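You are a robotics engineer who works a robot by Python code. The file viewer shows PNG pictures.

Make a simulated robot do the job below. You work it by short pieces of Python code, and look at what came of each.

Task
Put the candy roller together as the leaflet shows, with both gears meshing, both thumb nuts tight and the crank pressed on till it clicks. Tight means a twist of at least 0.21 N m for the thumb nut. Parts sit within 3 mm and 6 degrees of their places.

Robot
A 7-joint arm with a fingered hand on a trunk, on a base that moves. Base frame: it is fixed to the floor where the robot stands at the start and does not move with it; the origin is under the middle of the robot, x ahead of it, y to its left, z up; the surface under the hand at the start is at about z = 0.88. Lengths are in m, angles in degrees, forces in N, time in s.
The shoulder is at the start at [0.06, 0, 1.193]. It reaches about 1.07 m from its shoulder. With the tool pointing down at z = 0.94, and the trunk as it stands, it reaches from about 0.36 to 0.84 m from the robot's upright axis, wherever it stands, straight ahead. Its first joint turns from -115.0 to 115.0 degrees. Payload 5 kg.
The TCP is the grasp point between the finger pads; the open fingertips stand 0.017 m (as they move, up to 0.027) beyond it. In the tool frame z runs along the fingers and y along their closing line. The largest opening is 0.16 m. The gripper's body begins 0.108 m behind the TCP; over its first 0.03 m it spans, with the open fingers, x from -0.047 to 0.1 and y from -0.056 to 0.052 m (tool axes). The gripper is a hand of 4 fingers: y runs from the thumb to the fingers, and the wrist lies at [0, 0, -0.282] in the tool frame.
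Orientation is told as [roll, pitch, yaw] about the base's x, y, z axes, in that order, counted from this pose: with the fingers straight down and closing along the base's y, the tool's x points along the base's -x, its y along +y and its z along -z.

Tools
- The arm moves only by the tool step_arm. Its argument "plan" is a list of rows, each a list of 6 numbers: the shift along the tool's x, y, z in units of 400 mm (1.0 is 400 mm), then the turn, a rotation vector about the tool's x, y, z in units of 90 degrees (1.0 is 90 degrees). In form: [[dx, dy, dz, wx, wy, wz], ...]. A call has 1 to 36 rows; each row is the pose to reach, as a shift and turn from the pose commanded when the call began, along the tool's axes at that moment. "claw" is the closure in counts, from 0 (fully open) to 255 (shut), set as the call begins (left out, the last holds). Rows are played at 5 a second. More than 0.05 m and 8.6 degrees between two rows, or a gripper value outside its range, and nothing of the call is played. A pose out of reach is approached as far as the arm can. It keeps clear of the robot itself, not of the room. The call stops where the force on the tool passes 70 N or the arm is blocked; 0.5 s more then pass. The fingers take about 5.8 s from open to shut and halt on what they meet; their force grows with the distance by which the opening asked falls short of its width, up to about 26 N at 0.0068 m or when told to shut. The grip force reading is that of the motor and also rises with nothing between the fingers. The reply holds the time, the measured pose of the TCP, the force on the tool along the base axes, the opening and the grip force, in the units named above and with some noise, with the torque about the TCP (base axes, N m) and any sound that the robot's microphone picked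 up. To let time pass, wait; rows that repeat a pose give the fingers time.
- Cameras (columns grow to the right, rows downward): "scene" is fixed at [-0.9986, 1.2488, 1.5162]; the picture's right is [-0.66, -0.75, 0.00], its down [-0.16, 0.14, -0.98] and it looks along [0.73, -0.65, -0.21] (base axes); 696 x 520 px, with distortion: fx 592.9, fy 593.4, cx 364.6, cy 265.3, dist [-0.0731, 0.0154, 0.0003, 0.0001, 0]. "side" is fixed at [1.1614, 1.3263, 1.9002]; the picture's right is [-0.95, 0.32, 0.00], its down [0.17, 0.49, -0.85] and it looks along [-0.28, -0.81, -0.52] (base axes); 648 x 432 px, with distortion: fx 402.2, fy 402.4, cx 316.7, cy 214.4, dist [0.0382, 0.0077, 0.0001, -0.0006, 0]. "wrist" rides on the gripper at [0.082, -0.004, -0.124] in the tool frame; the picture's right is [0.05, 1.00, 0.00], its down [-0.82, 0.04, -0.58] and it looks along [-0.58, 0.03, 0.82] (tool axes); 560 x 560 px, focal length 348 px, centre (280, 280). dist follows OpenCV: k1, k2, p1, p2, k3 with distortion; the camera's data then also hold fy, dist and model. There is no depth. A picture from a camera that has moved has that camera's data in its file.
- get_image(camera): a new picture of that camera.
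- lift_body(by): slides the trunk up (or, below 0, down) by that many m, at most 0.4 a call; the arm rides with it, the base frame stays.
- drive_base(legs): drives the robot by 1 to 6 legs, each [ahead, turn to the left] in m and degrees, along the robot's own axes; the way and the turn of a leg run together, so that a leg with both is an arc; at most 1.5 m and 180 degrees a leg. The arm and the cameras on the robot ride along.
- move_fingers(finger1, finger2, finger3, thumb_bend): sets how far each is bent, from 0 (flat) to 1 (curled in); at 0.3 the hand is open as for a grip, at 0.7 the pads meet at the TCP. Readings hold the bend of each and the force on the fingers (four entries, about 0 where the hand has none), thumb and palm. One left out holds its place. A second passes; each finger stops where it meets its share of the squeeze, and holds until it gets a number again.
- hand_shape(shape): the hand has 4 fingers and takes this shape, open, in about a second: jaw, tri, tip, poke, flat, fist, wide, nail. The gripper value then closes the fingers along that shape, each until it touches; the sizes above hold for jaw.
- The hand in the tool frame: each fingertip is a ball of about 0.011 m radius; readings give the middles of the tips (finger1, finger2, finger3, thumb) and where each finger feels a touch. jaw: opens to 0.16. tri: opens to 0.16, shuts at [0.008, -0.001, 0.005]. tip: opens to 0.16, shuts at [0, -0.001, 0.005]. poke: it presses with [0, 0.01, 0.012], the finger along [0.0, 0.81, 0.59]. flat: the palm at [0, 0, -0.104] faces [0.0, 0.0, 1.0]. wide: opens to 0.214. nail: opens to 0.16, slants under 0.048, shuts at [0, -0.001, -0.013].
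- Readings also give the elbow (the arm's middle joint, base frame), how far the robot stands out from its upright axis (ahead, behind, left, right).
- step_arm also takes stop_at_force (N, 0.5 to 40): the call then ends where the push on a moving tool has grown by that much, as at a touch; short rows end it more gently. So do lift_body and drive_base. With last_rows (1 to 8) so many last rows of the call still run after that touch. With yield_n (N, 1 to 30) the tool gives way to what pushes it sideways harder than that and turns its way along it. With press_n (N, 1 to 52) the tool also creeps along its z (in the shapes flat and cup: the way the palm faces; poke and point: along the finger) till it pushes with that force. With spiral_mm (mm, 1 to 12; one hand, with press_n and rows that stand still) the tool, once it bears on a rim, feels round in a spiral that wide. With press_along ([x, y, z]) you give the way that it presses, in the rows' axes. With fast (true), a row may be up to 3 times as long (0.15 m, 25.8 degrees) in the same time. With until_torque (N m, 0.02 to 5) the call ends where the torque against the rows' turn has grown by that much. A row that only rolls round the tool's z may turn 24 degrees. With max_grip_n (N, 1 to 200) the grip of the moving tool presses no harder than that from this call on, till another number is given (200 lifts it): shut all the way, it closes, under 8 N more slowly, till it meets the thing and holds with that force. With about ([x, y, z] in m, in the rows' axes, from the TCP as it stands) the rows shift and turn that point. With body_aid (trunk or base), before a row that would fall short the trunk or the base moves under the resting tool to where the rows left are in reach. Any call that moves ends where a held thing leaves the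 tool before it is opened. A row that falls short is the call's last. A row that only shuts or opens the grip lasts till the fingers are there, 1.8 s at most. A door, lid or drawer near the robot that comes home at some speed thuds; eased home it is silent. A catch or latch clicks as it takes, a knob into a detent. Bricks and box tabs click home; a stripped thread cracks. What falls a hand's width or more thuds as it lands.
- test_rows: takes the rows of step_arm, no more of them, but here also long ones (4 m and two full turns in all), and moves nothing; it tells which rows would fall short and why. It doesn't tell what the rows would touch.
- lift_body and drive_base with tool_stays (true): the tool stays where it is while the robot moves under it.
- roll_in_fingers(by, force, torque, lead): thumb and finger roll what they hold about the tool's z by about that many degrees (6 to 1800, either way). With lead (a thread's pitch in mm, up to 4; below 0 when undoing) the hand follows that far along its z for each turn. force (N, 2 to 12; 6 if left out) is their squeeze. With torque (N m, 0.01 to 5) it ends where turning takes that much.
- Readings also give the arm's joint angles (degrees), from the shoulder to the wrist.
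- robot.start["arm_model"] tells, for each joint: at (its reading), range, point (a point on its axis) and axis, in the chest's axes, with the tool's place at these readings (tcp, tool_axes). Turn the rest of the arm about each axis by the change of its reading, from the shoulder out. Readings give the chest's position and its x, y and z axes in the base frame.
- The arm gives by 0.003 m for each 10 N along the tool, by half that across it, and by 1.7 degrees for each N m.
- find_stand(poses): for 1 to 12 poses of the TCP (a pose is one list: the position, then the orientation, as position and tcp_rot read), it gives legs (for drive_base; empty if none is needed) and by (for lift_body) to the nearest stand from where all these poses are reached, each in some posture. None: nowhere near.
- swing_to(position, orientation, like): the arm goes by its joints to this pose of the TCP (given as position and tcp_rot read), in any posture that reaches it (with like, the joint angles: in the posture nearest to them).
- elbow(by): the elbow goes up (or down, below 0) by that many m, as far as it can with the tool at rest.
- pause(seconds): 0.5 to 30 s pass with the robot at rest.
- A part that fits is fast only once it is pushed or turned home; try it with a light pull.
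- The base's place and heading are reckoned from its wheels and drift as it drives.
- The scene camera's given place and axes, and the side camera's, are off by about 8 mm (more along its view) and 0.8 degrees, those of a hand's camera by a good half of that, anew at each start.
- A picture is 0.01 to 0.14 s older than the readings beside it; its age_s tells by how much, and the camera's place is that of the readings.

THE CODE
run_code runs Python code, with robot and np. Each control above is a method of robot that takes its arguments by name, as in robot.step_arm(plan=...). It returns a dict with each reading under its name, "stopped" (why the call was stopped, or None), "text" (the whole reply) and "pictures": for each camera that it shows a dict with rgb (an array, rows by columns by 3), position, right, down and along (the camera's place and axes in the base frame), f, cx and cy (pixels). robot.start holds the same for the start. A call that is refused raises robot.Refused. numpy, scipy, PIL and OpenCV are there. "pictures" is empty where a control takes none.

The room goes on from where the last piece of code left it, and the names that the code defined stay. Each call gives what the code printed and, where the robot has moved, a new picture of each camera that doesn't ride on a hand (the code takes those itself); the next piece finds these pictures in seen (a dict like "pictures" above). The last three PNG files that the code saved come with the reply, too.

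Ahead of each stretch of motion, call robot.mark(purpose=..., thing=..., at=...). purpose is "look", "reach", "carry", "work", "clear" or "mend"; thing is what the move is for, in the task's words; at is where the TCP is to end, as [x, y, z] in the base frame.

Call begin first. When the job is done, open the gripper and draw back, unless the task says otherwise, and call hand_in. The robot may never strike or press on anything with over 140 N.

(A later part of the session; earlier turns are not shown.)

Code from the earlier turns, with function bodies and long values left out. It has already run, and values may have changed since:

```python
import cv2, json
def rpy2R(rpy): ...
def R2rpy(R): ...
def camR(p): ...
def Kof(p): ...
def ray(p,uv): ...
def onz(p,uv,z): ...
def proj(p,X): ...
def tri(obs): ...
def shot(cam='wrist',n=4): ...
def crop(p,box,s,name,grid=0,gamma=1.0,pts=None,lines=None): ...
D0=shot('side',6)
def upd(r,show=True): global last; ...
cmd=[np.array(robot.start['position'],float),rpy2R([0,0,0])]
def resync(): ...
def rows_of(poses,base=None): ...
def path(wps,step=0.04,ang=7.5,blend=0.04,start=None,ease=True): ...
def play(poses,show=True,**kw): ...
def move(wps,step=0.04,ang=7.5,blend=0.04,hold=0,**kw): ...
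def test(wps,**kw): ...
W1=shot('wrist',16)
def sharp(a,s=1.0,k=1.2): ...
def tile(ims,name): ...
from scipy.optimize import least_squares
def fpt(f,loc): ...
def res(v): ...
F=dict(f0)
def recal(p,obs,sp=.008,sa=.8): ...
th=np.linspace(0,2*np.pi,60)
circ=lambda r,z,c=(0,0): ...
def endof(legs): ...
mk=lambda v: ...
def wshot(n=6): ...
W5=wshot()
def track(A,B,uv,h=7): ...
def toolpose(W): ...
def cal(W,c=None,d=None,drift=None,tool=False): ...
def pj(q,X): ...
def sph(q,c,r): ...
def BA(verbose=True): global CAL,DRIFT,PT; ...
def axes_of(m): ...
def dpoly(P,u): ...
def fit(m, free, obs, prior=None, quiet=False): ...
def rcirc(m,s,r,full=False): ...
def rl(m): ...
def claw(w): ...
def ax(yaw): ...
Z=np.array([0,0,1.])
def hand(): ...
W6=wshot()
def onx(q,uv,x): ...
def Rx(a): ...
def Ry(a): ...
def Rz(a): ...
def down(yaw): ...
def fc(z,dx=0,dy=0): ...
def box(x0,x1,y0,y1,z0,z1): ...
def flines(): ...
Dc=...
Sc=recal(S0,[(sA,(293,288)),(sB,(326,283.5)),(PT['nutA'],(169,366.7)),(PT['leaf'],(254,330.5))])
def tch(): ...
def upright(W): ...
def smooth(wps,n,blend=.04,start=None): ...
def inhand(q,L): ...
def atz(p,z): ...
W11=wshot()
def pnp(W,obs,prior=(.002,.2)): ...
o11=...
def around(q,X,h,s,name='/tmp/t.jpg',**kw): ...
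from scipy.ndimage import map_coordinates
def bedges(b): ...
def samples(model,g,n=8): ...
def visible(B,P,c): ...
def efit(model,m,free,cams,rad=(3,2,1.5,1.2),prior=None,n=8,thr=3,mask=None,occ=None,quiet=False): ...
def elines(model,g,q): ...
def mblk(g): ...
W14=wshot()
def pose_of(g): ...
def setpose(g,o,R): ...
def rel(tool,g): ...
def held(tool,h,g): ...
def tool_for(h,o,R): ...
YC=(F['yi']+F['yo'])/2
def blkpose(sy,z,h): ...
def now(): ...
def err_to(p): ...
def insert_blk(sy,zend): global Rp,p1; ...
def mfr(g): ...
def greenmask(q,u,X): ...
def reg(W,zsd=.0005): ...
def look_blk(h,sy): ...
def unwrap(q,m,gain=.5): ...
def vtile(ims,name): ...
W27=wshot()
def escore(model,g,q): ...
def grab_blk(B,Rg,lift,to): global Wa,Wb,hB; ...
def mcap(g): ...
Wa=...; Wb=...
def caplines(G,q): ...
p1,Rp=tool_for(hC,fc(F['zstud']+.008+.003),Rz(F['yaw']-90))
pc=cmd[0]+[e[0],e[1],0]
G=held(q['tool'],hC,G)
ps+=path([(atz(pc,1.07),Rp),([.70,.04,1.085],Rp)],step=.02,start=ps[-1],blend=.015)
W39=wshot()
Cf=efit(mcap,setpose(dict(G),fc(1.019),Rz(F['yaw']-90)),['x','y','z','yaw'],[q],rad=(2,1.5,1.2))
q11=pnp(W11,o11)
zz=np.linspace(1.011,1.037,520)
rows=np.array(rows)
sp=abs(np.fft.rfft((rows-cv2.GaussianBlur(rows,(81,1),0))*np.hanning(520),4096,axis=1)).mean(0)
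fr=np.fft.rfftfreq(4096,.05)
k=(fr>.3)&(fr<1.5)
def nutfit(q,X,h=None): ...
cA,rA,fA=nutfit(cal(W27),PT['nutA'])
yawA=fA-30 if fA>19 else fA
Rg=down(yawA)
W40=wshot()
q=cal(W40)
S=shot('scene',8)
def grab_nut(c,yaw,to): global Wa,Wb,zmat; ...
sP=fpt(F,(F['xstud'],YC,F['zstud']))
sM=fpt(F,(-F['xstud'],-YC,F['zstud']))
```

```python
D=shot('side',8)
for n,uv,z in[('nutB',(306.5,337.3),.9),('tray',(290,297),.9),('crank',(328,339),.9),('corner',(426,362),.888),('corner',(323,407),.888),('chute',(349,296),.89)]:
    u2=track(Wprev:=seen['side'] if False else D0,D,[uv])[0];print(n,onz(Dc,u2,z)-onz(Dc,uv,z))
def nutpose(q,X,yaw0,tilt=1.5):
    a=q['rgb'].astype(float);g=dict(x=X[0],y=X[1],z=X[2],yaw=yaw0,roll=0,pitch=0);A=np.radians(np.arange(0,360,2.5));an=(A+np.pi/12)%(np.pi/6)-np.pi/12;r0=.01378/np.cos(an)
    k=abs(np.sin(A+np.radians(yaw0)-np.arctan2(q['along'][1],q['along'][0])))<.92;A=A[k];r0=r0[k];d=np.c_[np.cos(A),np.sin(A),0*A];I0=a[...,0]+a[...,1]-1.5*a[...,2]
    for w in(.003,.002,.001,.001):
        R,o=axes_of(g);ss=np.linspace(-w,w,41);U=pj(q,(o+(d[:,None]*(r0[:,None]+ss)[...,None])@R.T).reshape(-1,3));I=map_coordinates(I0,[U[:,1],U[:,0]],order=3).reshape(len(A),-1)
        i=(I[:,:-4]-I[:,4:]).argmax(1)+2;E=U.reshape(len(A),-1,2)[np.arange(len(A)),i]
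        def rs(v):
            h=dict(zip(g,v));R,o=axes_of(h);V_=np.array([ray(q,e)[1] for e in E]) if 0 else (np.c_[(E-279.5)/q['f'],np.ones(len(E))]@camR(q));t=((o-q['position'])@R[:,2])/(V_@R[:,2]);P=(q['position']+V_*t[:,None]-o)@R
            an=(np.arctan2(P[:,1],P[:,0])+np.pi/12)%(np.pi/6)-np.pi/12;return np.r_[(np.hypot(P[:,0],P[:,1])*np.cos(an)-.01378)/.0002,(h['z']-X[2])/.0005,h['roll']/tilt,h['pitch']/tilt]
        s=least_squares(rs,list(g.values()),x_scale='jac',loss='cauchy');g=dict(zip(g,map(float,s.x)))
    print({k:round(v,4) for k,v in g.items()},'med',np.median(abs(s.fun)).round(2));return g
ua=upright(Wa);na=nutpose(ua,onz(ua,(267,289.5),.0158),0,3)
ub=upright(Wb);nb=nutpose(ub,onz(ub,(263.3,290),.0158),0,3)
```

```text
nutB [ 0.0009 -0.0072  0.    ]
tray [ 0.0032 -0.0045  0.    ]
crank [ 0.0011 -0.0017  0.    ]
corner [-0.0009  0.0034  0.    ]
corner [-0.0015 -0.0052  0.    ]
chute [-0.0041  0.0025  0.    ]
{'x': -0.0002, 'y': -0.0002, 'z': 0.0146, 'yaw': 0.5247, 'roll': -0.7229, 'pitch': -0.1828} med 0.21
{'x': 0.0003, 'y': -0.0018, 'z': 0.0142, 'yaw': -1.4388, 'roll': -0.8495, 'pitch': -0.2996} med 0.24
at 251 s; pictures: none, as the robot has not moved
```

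```python
offN=np.array([.0002,-.0018,-.015])   # top centre of the nut in the tool
Rp=down(32)@Rx(-.85)@Ry(.3);p1=sP+(.0155+.004)*Z-Rp@offN
r=play(smooth([(cmd[0]+[0,-.02,.08],cmd[1]),([.715,.2,1.075],down(25)),(atz(p1,1.075),Rp),(p1,Rp)],26,blend=.03));hand();tch()
def ring(c,r): return c+np.c_[r*np.cos(th),r*np.sin(th),0*th]
def look_nut(s,name='a.png'):
    W=wshot();q=cal(W);p,R=q['tool'];n=p+R@offN
    crop(q,(130,130,400,400),4,name,gamma=.7,grid=10,lines=[ring(n,.004),ring(s-.002*Z,.004),ring(atz(s,1.02),.004)]+elines(mcap,CF,q)+flines()[3:5]+flines()[:2]);print('nut top - stud top',n-s,'tool-cmd',p-cmd[0],R2rpy(R));return W
CF=dict(Cf,z=1.0197,x=F['x'],y=F['y'])
W41=look_nut(sP)
```

```text
t 256.5 pos [0.7243, 0.0626, 1.0457] rot [0.2, 0.6, 31.8] F [0.2, 0.4, -0.1] T [0.04, 0.02, 0.01] w 0.0208 gf 6.1 stopped None
w 0.0208 bend [0.27, 0.71, 0.27, 0.54] ff [0.1, 4.5, 0.0, 0.0, 4.5, 0.0] tips [[0.0293, 0.0951, 0.0041], [0.0001, 0.0196, -0.011], [-0.0294, 0.0954, 0.0044], [0.0004, -0.0248, -0.0158]] q [53.7, 25.9, 32.2, 104.5, -34.4, 64.4, -143.2]
touch [None, [-0.0007, 0.0117, -0.012], None, [0.0014, -0.0154, -0.0142]] meanF None heard None
nut top - stud top [-0.0002 -0.0027  0.0233] tool-cmd [-0.0002 -0.0028  0.0038] [ 0.2178  0.6779 31.7247]
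at 257 s; pictures: scene, side, a.png
```

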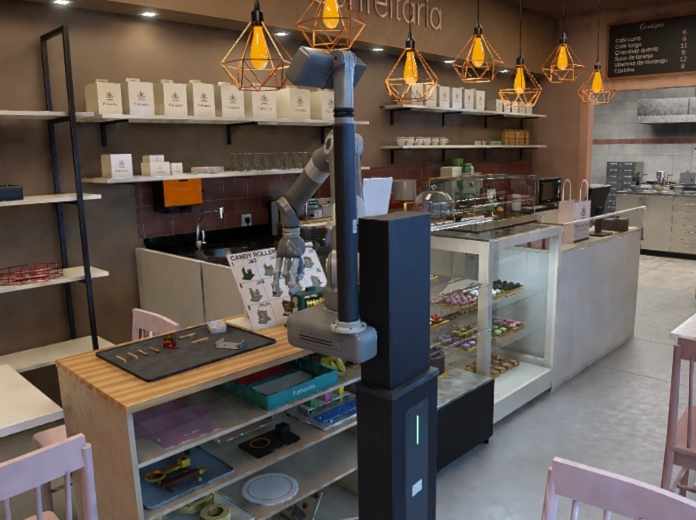

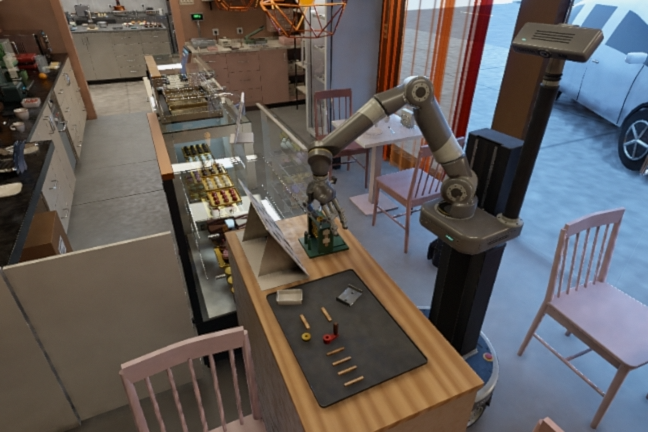

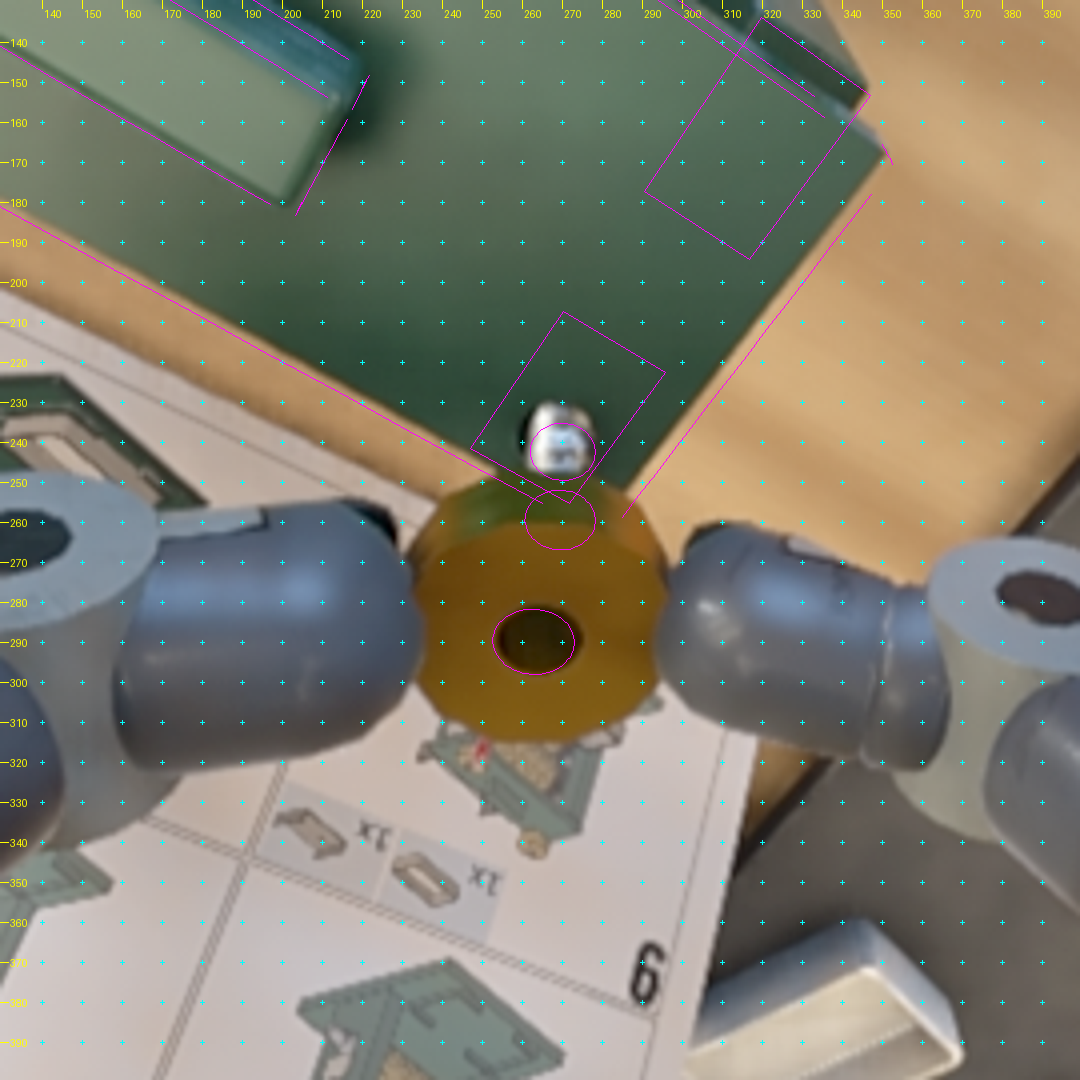

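```python
def reg(W,zsd=.0005,occ=True):
    W.pop('d',None);q=cal(W);m=dict(x=F['x'],y=F['y'],z=0,yaw=F['yaw'])
    g=efit(mfr,m,['x','y','z'],[q],rad=(3,2.5,2,1.5),prior=dict(z=(0,zsd/5)),mask=greenmask,n=16,quiet=True,occ=lambda g:[(-.0295,.0295,-.0725,.0725,1.0106,1.021),(-.02,.02,-.05,.05,.915,.997)])
    W['d']=np.r_[m['x']-g['x'],m['y']-g['y'],-g['z'],0,0,0];print('reg',W['d'][:3]);return cal(W)
def mtop(g): return [(-g['L'],g['L'],-g['w'],g['w'],-1e-4,0),(-g['l'],g['l'],-g['b'],g['b'],0,g['h'])]
q=reg(W41);q39=reg(W39)
C2=efit(mcap,CF,['x','y','z','yaw'],[q,q39],rad=(3,2,1.5,1.2));print(pose_of(C2)[0]-fc(0))
FM=dict(x=F['x'],y=F['y'],z=0,yaw=F['yaw'])
crop(q,(0,0,420,280),4,'a.png',gamma=.7,lines=elines(mcap,C2,q)+elines(mfr,FM,q)+[ring(sM,.003),ring(atz(sP,1.02),.004)])
u=upright(W41);n=nutpose(u,onz(u,(264.3,289.5),.015),0,3)
```

```text
reg [0.0008 0.0006 0.    ]
reg [ 0.0008 -0.0001 -0.0013]
x=0.7062 y=0.0022 z=1.0197 yaw=-88.3385 | n 183 med 0.22
[-0.0002  0.      1.0197]
{'x': 0.0027, 'y': -0.0012, 'z': 0.0103, 'yaw': -1.4529, 'roll': -4.2129, 'pitch': -0.1586} med 0.77
at 257 s; pictures: a.png
```

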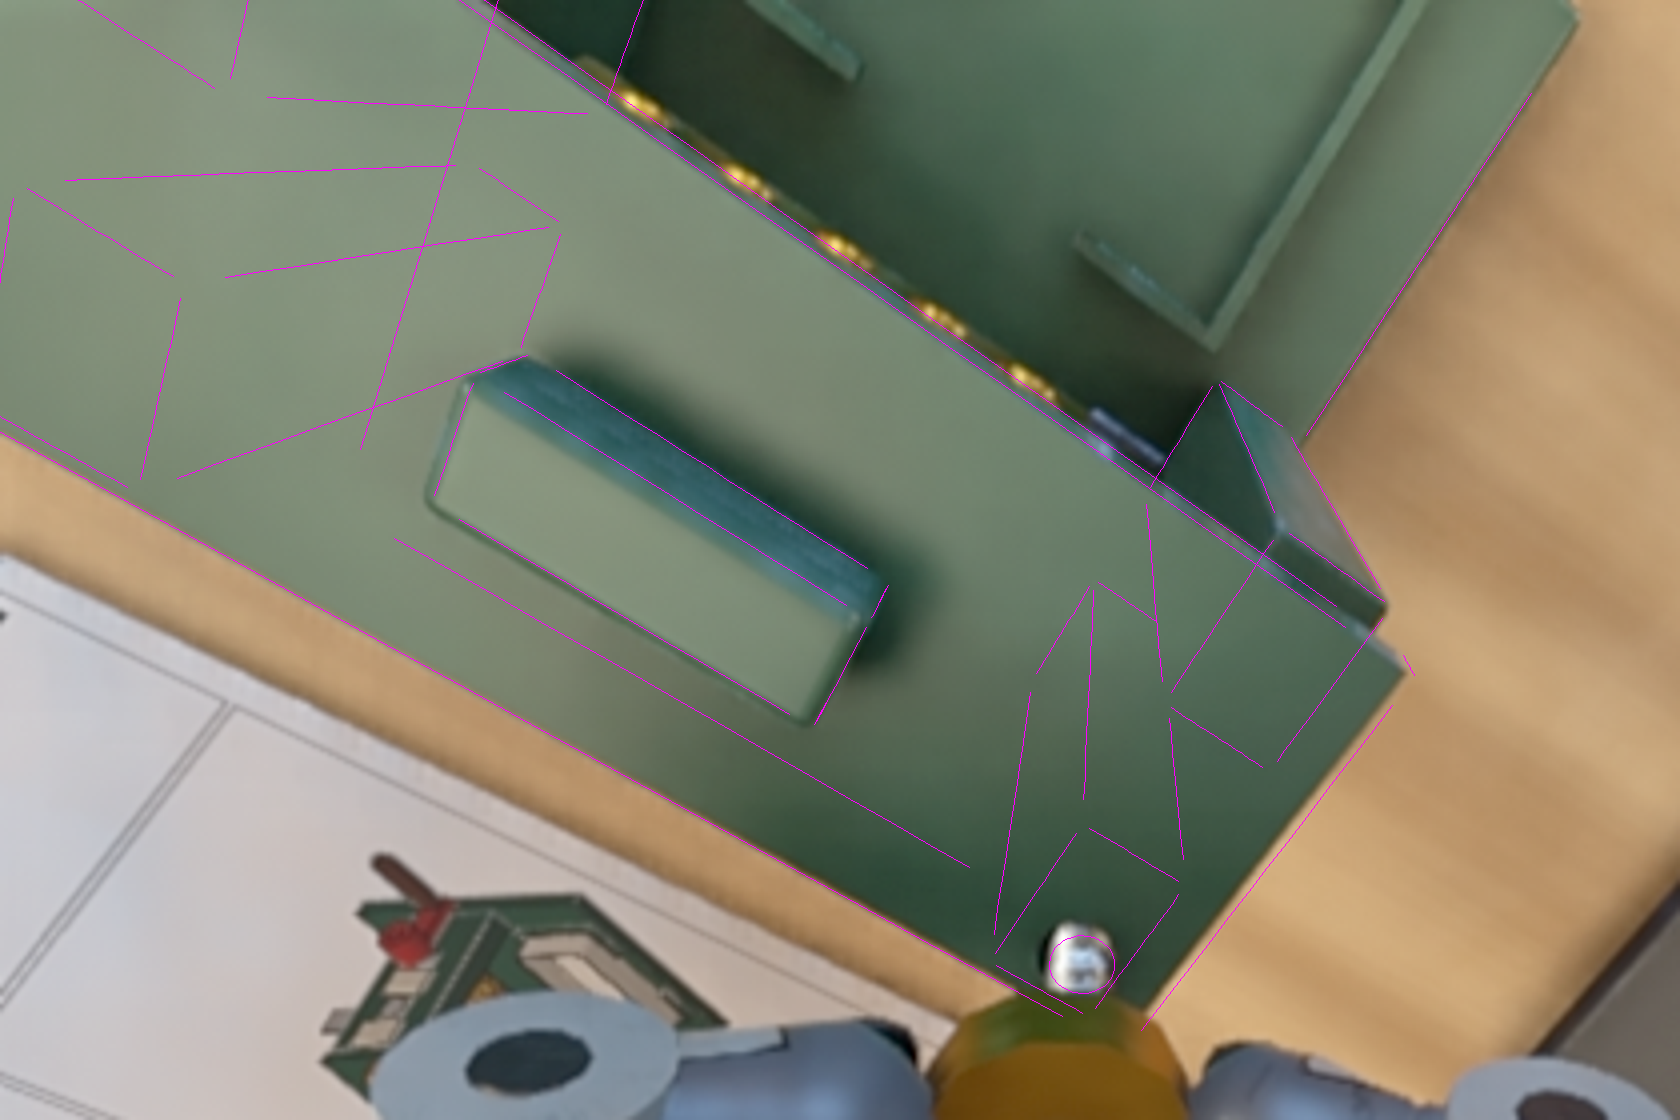

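```python
offN=np.array([.0003,-.0012,-.015])
cmd[0],cmd[1]=q['tool'][0].copy(),q['tool'][1].copy()
Rp=down(32)@Rx(-.85)@Ry(.3);p1=sP+.0155*Z-Rp@(offN+[0,.0003,0])
r=move([(p1+.003*Z,Rp),(p1-.012*Z,Rp)],step=.002,blend=.002,stop_at_force=2);hand();tch()
def look_nut(s,name='a.png'):
    W=wshot();q=reg(W);p,R=q['tool'];n=p+R@offN
    crop(q,(170,190,370,350),5,name,gamma=.7,grid=10,lines=[ring(n,.004),ring(s,.003),ring(atz(s,1.02),.004)]);print('nut top - stud top',n-s,'tool-cmd',p-cmd[0],R2rpy(R));return W
W42=look_nut(sP)
```

```text
t 259.3 pos [0.7242, 0.0654, 1.0281] rot [0.8, 0.2, 32.2] F [0.3, -0.1, -0.9] T [-0.02, -0.02, 0.01] w 0.0212 gf 6.1 stopped None
w 0.0212 bend [0.27, 0.71, 0.27, 0.54] ff [0.0, 4.9, 0.1, 0.0, 4.9, 0.0] tips [[0.0293, 0.0951, 0.0041], [-0.0001, 0.02, -0.0126], [-0.0294, 0.0954, 0.0044], [0.0004, -0.0247, -0.0139]] q [53.6, 27.6, 32.0, 105.4, -34.1, 61.8, -142.4]
touch [None, [-0.0012, 0.0107, -0.0122], None, [0.0014, -0.0155, -0.0142]] meanF None heard None
reg [ 0.0008 -0.0005  0.    ]
nut top - stud top [-0.0004 -0.      0.0048] tool-cmd [-0.0005  0.0002  0.0013] [ 0.7839  0.2856 32.1798]
at 259 s; pictures: scene, side, a.png
```

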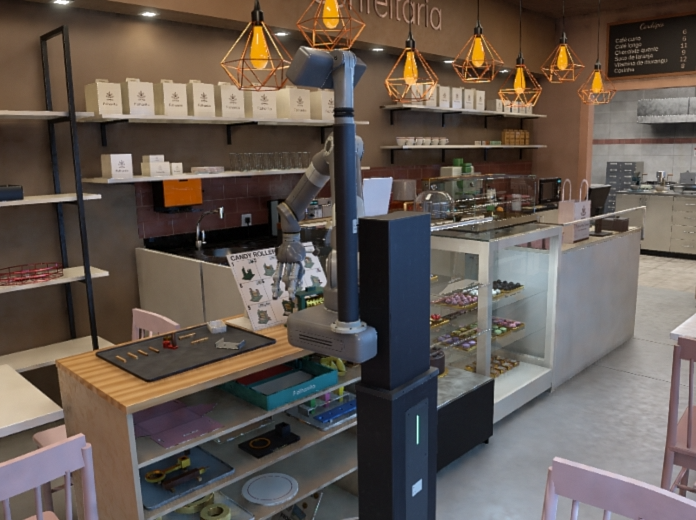

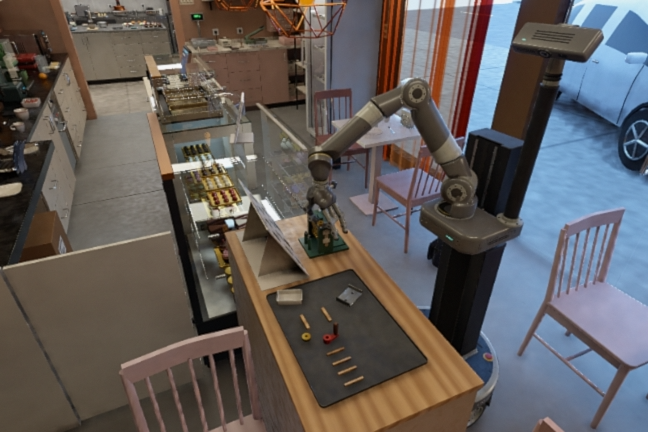

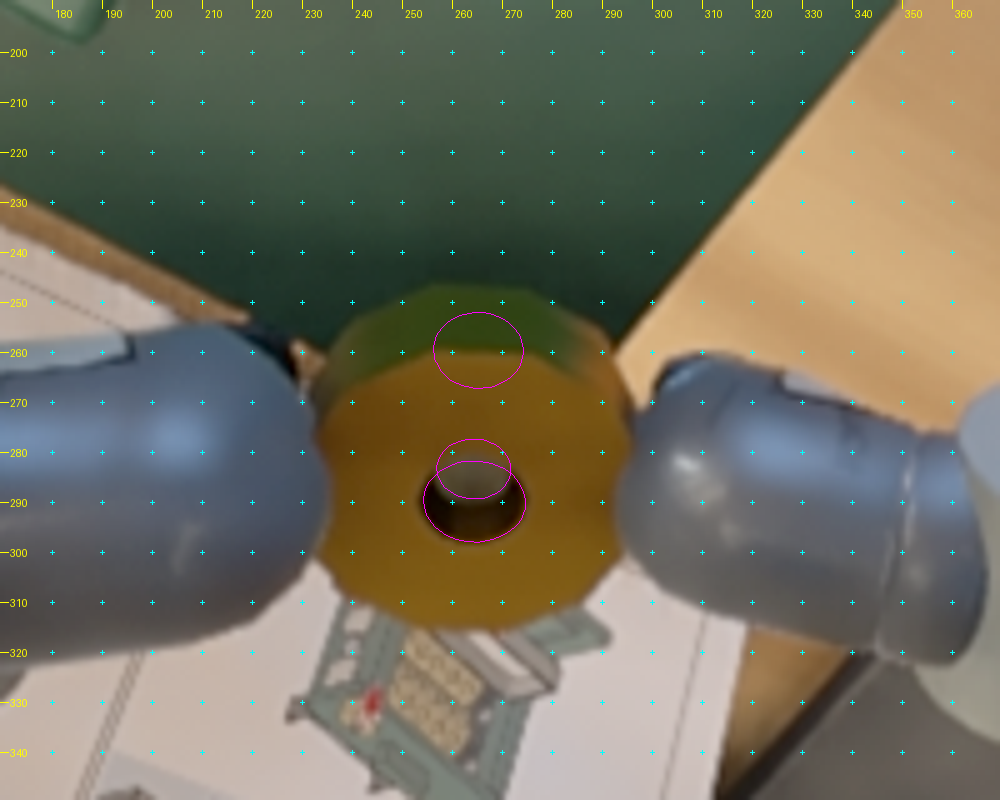

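```python
r=move([(cmd[0]+[.0003,0,-.008],Rp)],step=.0012,stop_at_force=2);hand();tch()
W43=look_nut(sP)
```

```text
t 260.9 pos [0.7237, 0.0649, 1.0241] rot [0.8, 0.2, 32.2] F [0.5, 0.8, -0.2] T [0.03, 0.02, 0.02] w 0.0212 gf 6.1 stopped stopped in row 5: the force on the tool changed by as much as was asked; the commanded pose now lies on the row's line, as far along as the tool got

w 0.0212 bend [0.27, 0.71, 0.27, 0.54] ff [0.1, 5.3, 0.0, 0.0, 4.8, 0.1] tips [[0.0293, 0.0951, 0.0041], [-0.0001, 0.02, -0.0126], [-0.0294, 0.0954, 0.0044], [0.0004, -0.0247, -0.0139]] q [53.5, 27.9, 31.9, 105.5, -34.2, 61.3, -142.1]
touch [None, [-0.0013, 0.0114, -0.012], None, [0.0021, -0.0152, -0.0138]] meanF None heard None
reg [ 0.0009 -0.0005  0.    ]
nut top - stud top [0.0001 0.0003 0.0007] tool-cmd [ 0.0011 -0.0005 -0.0005] [ 0.8669  0.2842 32.176 ]
at 261 s; pictures: scene, side, a.png
```

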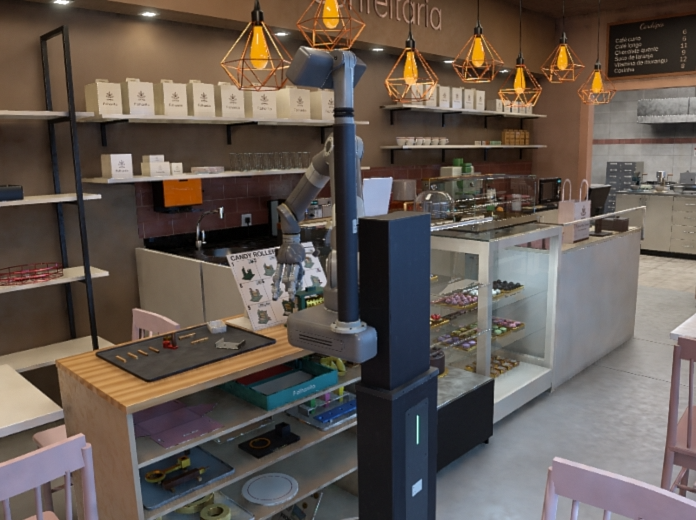

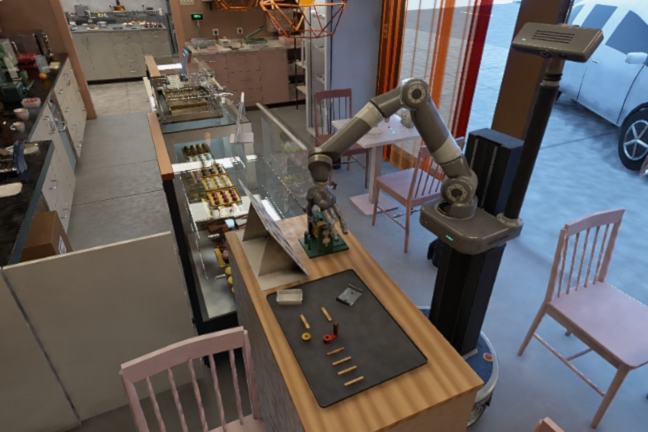

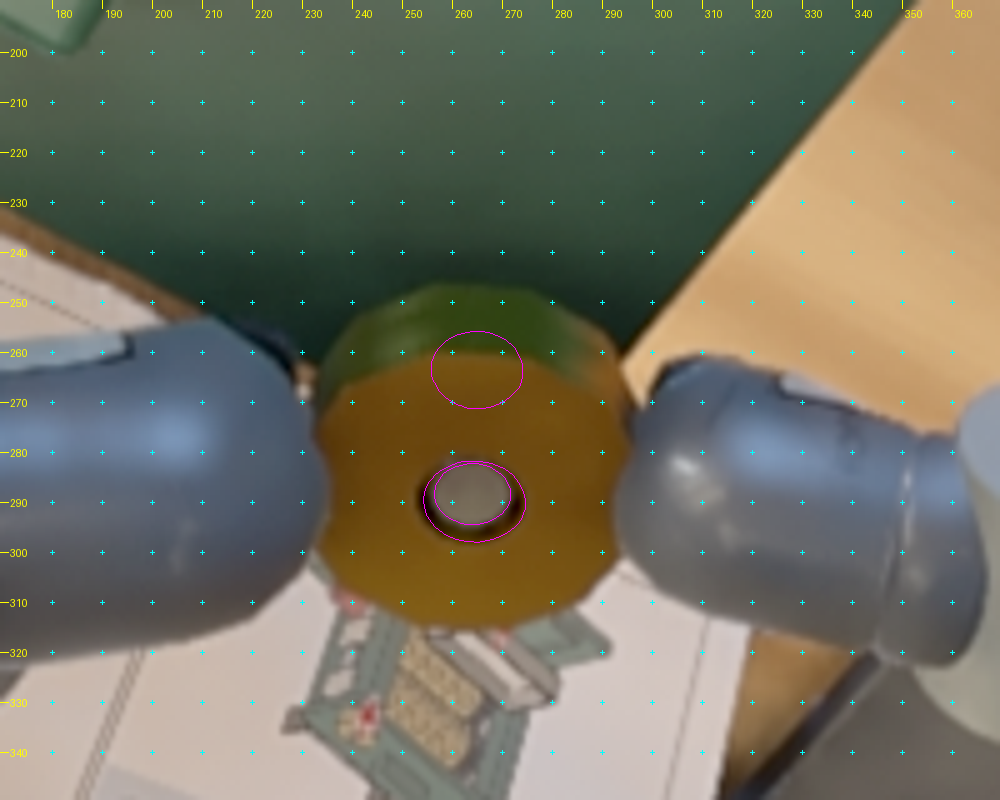

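```python
robot.mark(purpose='work',thing='thumb nut',at=list(map(float,cmd[0]-.003*Z)))
r=upd(robot.roll_in_fingers(by=1260,lead=1.25,force=6,torque=0.27));print(r['text']);resync()
W44=look_nut(sP)
```

```text
t 322.0 pos [0.724, 0.0635, 1.0343] rot [1.2, -0.9, 81.6] F [-0.1, 0.4, -0.1] T [0.0, 0.01, 0.0] w 0.0504 gf 0.0 stopped None
time_s: 322.0
position: [0.724, 0.0635, 1.0343]
tcp_rot: [1.2, -0.9, 81.6]
ft_force: [-0.1, 0.4, -0.1]
mean force: [-0.35, -0.02, -0.63]
ft_torque: [0.0, 0.01, 0.0]
grip_width: 0.0504
finger_force: 0.0
shape: nail
bend: [0.03, 0.61, 0.02, 0.46]
finger forces: [0.0, 0.0, 0.0, 0.0, 0.0, 0.1]
fingertips: [[0.03, 0.1212, -0.0119], [0.0005, 0.0349, -0.0095], [-0.0301, 0.1239, -0.0138], [0.0004, -0.0381, -0.0114]]
joint angles: [-9.4, 32.5, -48.2, 104.5, 10.3, 67.6, 129.0]
elbow: [0.4567, 0.2718, 1.5053]
trunk travel left (down, up): [-0.803, 0.187]
robot x, y, heading: [0.1695, 0.2116, 10.1]
stands out: [0.617, 0.302, 0.345, 0.351]
chest position: [0.1699, 0.2095, 1.1935]
chest axes: [[0.9843, 0.1763, -0.0001], [-0.1763, 0.9843, 0.0], [0.0001, 0.0, 1.0]]
fingers rolled: 851.0
strokes: 9
reg [ 0.0002 -0.0004 -0.0002]
nut top - stud top [ 0.0003 -0.0008  0.0111] tool-cmd [ 0.0002 -0.0008 -0.0003] [ 1.2176 -0.7712 81.596 ]
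at 322 s; pictures: scene, side, a.png
```

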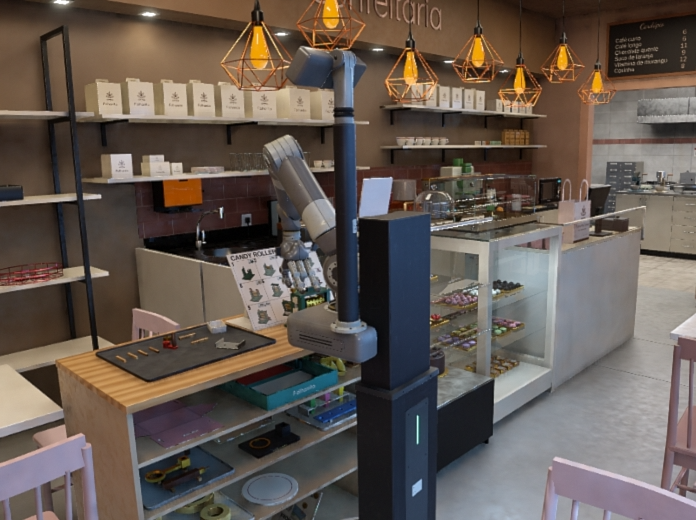

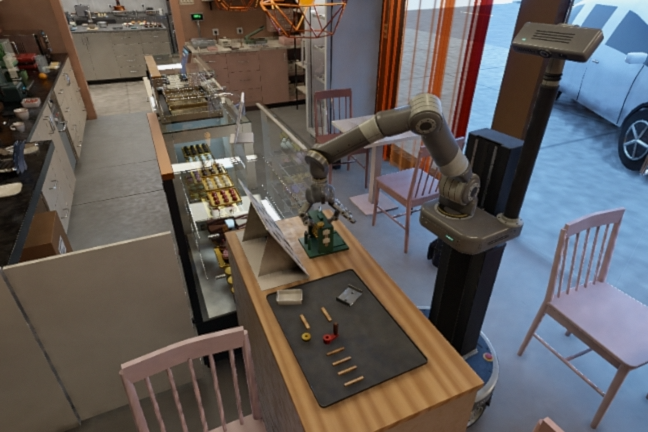

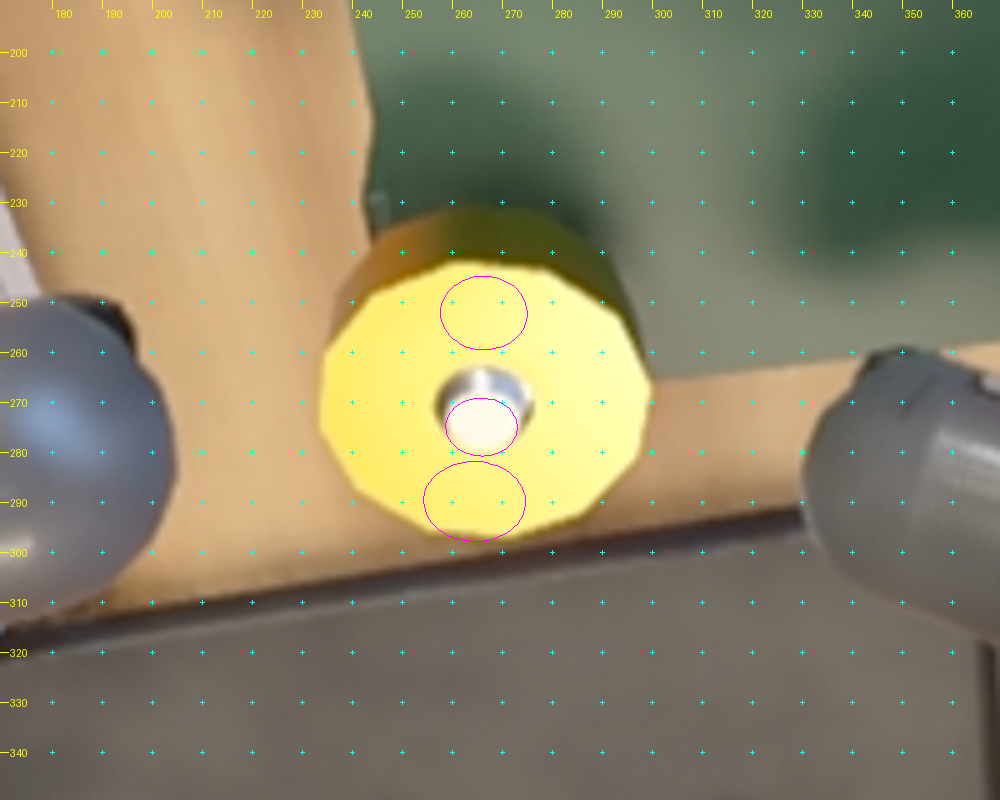

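```python
print({k:v for k,v in r.items() if k not in('pictures','text') and k not in robot.start})
q=cal(W44);N1=nutpose(q,atz(sP,1.0352),20,.3);print(onz(q,(266.2,271),1.0352)-sP)
for z in(1.034,1.035,1.036): c,_,_=nutfit(q,atz(sP,z));print(c-sP)
D=shot('side',8);tile([crop(D0,(230,180,400,330),5,'/tmp/t.jpg',grid=20),crop(D,(230,180,400,330),5,'/tmp/t.jpg',grid=20)],'b.png')
crop(q,(0,0,560,560),2,'a.png',lines=elines(mcap,C2,q))
```

```text
{'mean force': [-0.35, -0.02, -0.63], 'fingers rolled': 851.0, 'strokes': 9}
{'x': 0.725, 'y': 0.0625, 'z': 1.0354, 'yaw': 17.6754, 'roll': 1.1882, 'pitch': -0.6162} med 0.24
[-0.0001 -0.0001 -0.0027]
nut [0.7252 0.0635 1.034 ] af/2 0.0140 flat 16.9 med 0.00007
[-0.0001  0.0007 -0.0039]
nut [0.7251 0.0628 1.035 ] af/2 0.0139 flat 16.9 med 0.00007
[-0.0002 -0.     -0.0029]
nut [0.725  0.0621 1.036 ] af/2 0.0138 flat 16.8 med 0.00009
[-0.0003 -0.0007 -0.0019]
at 322 s; pictures: b.png, a.png
```

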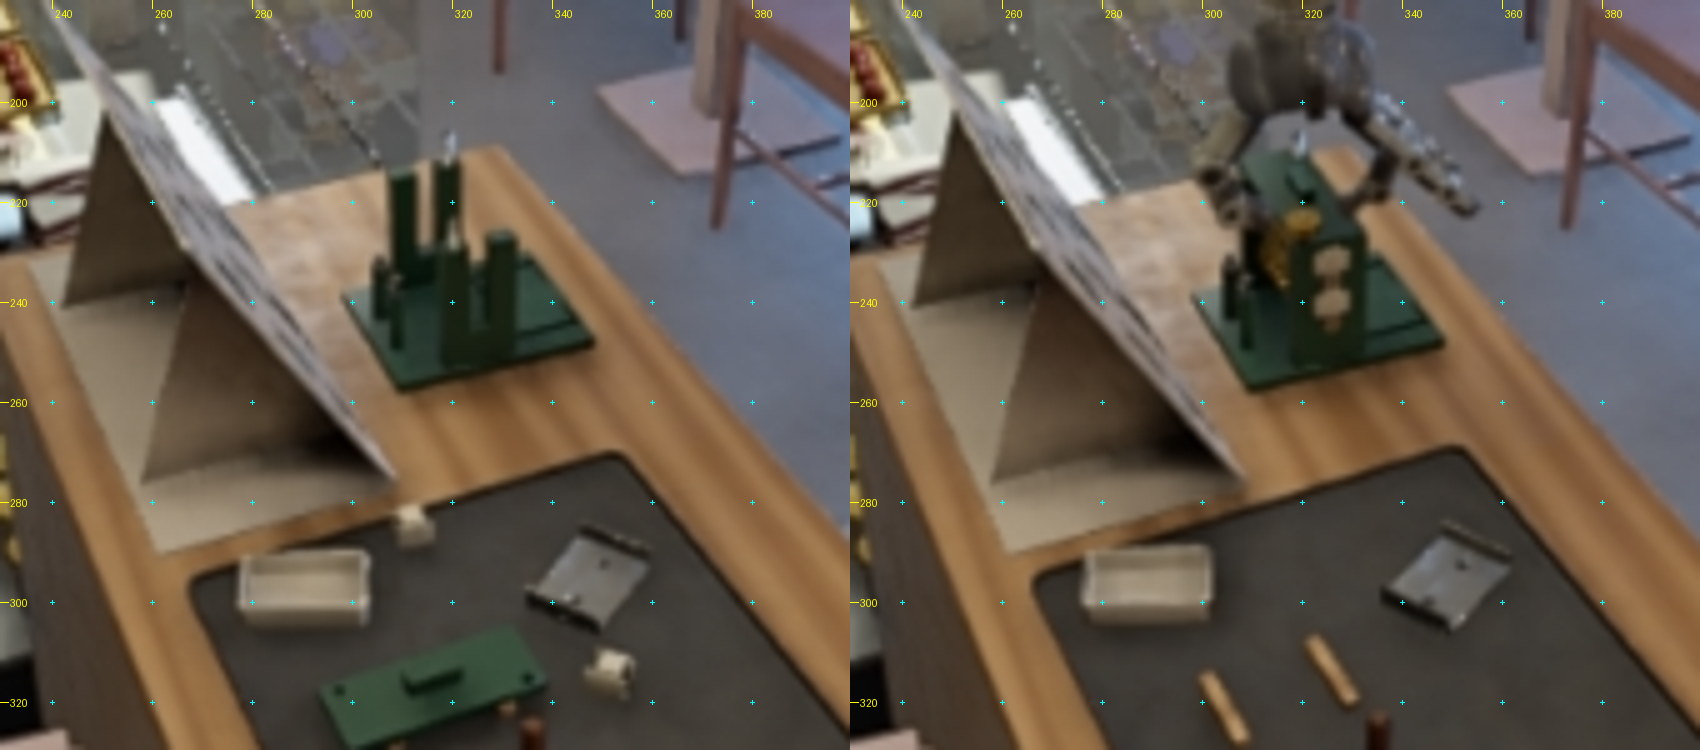

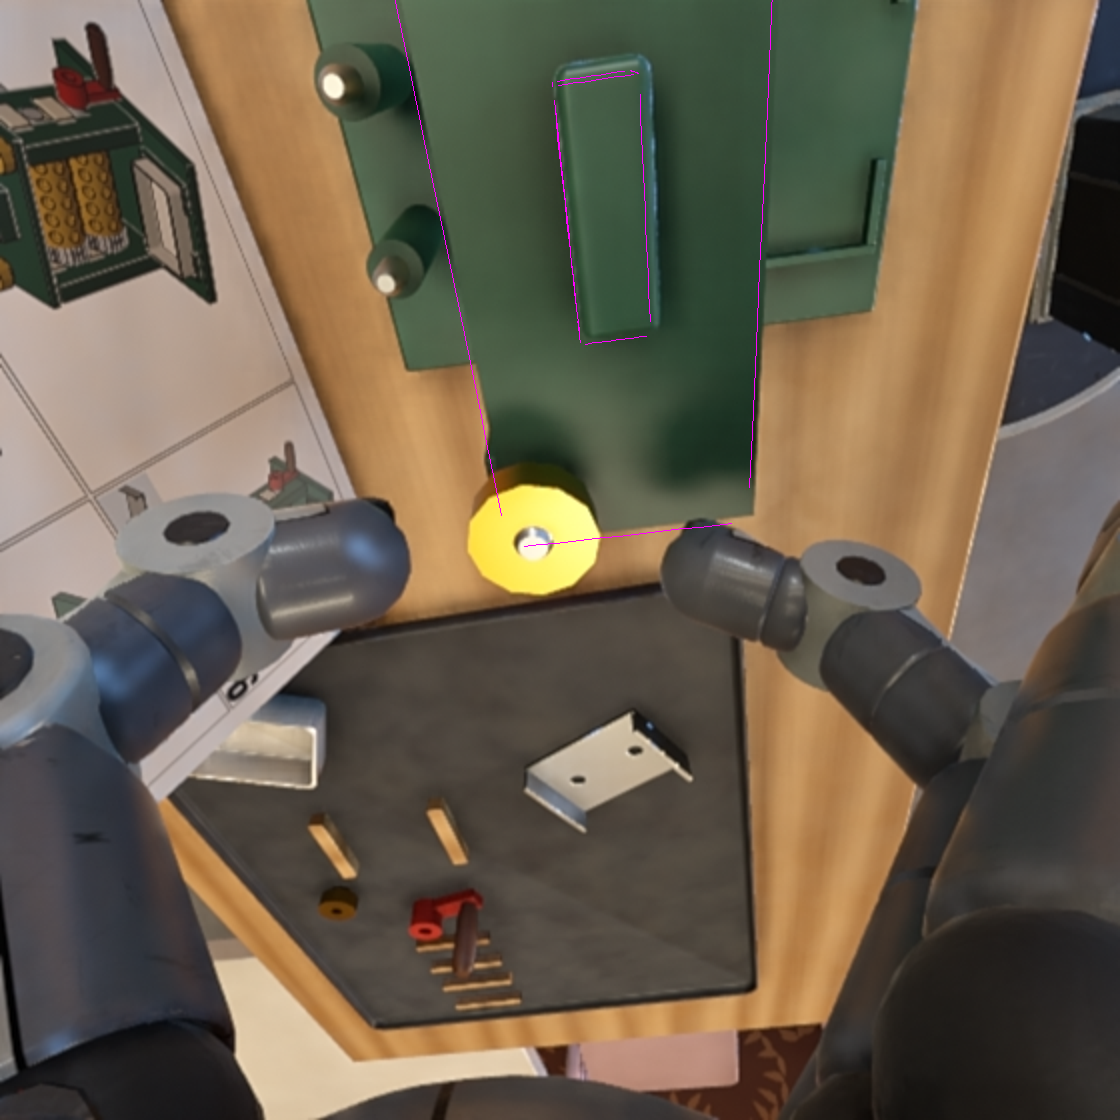

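```python
cmd[0],cmd[1]=q['tool'][0].copy(),q['tool'][1].copy()
def nutT(s,yaw,ztop):
    R=down(yaw)@Rx(-1);return atz(s,ztop)-R@[0,-.0012,-.0148],R
p,R=nutT(sP,76.9,1.0352)
r=move([(p+.004*Z,R),(p,R)],step=.003,ang=3,blend=.002,claw=claw(.037),stop_at_force=2.5);hand();tch()
if not r['stopped']:
    r=play([(p,R)]*2,claw=255,max_grip_n=20);hand();tch();print([l for l in r['text'].split('\n') if 'allow' in l])
    W45=look_nut(sP)
```

```text
t 323.7 pos [0.7243, 0.0629, 1.0193] rot [1.2, -0.2, 77.2] F [-0.1, 0.2, 1.2] T [0.01, 0.0, -0.01] w 0.0378 gf 0.0 stopped None
w 0.0378 bend [0.02, 0.66, 0.02, 0.51] ff [0.0, 0.0, 0.0, 0.0, 0.0, 0.1] tips [[0.0301, 0.125, -0.0154], [0.0006, 0.0296, -0.0115], [-0.0301, 0.1239, -0.0138], [-0.0003, -0.0322, -0.014]] q [-10.1, 34.2, -48.9, 105.2, 12.6, 65.8, 132.9]
touch None meanF None heard None
t 325.4 pos [0.724, 0.0641, 1.0197] rot [1.2, -0.1, 77.3] F [-2.7, -0.1, 0.4] T [-0.02, 0.0, 0.04] w 0.0195 gf 20.2 stopped None
w 0.0195 bend [0.17, 0.71, 0.17, 0.55] ff [0.0, 17.4, 0.0, 0.0, 15.0, 0.0] tips [[0.0298, 0.1064, -0.0019], [0.0007, 0.0186, -0.0122], [-0.0295, 0.1068, -0.0012], [0.0003, -0.0239, -0.0142]] q [-10.1, 34.1, -48.8, 105.3, 12.7, 65.7, 132.9]
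touch [None, [-0.0012, 0.012, -0.0124], None, [0.0008, -0.0141, -0.0139]] meanF [-0.8, 0.38, -0.03] heard None
["joints allow a turn about the tool's z of: [120.0, -360.0]"]
reg [-0.0003  0.0003 -0.0001]
nut top - stud top [-0.0003  0.0001 -0.0035] tool-cmd [-0.0003  0.0005 -0.001 ] [ 1.1834 -0.1494 77.2711]
at 325 s; pictures: scene, side, a.png
```

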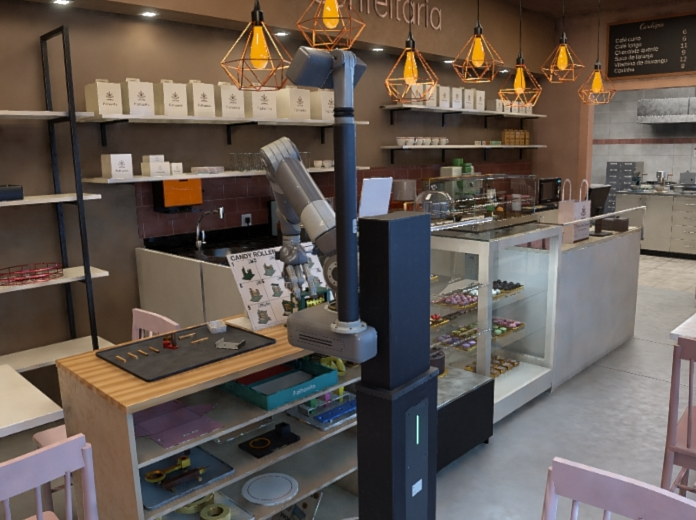

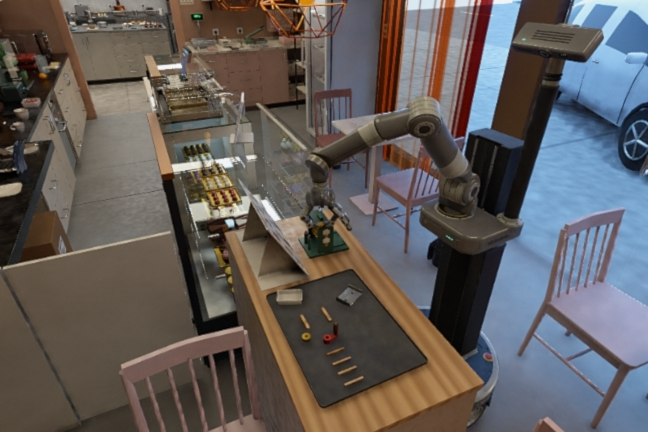

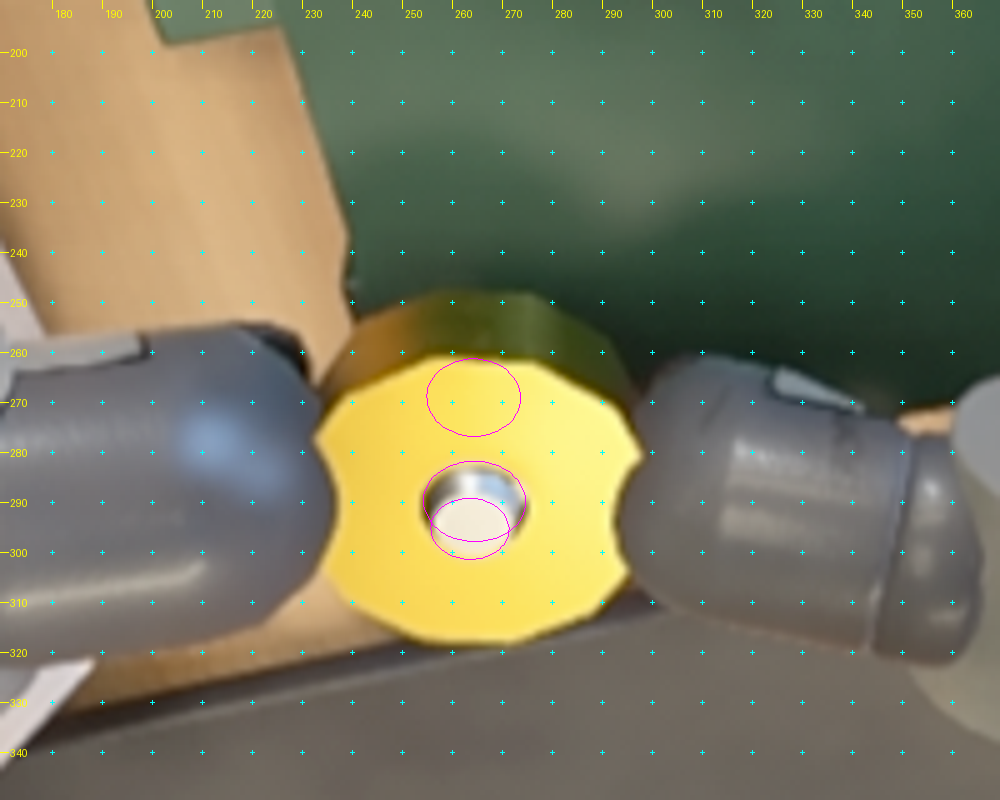

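```python
def twist(s,deg,per=3,tq=.27,sink=0):
    p0,R0_=cmd[0].copy(),cmd[1].copy();c=atz(s,p0[2]);n=int(np.ceil(deg/per))
    ps=[(c+Rz(-a)@(p0-c)-sink*a/360*Z,Rz(-a)@R0_) for a in np.linspace(0,deg,n+1)[1:]]
    r=play(ps,until_torque=tq);hand();tch();return r
r=twist(sP,60)
W46=look_nut(sP);nutfit(cal(W46),atz(sP,1.0352))
```

```text
t 330.2 pos [0.726, 0.0656, 1.02] rot [1.3, -0.1, 16.9] F [-0.2, -0.7, 0.3] T [0.04, 0.0, 0.03] w 0.0188 gf 20.0 stopped None
w 0.0188 bend [0.25, 0.71, 0.27, 0.55] ff [0.1, 17.3, 0.0, 0.0, 17.2, 0.1] tips [[0.029, 0.0965, 0.004], [0.0007, 0.0186, -0.0122], [-0.0295, 0.0948, 0.0047], [0.0003, -0.0239, -0.0142]] q [-24.6, 53.4, -76.2, 105.7, 32.3, 84.2, 168.5]
touch [None, [-0.0018, 0.0119, -0.0125], None, [0.0014, -0.0144, -0.0137]] meanF None heard None
reg [-0.0005  0.0003  0.    ]
nut top - stud top [ 0.0004  0.0003 -0.0034] tool-cmd [ 0.0007  0.0005 -0.0009] [ 1.2625 -0.015  16.8354]
nut [0.7249 0.0628 1.0352] af/2 0.0131 flat 16.5 med 0.00145
at 330 s; pictures: scene, side, a.png
```

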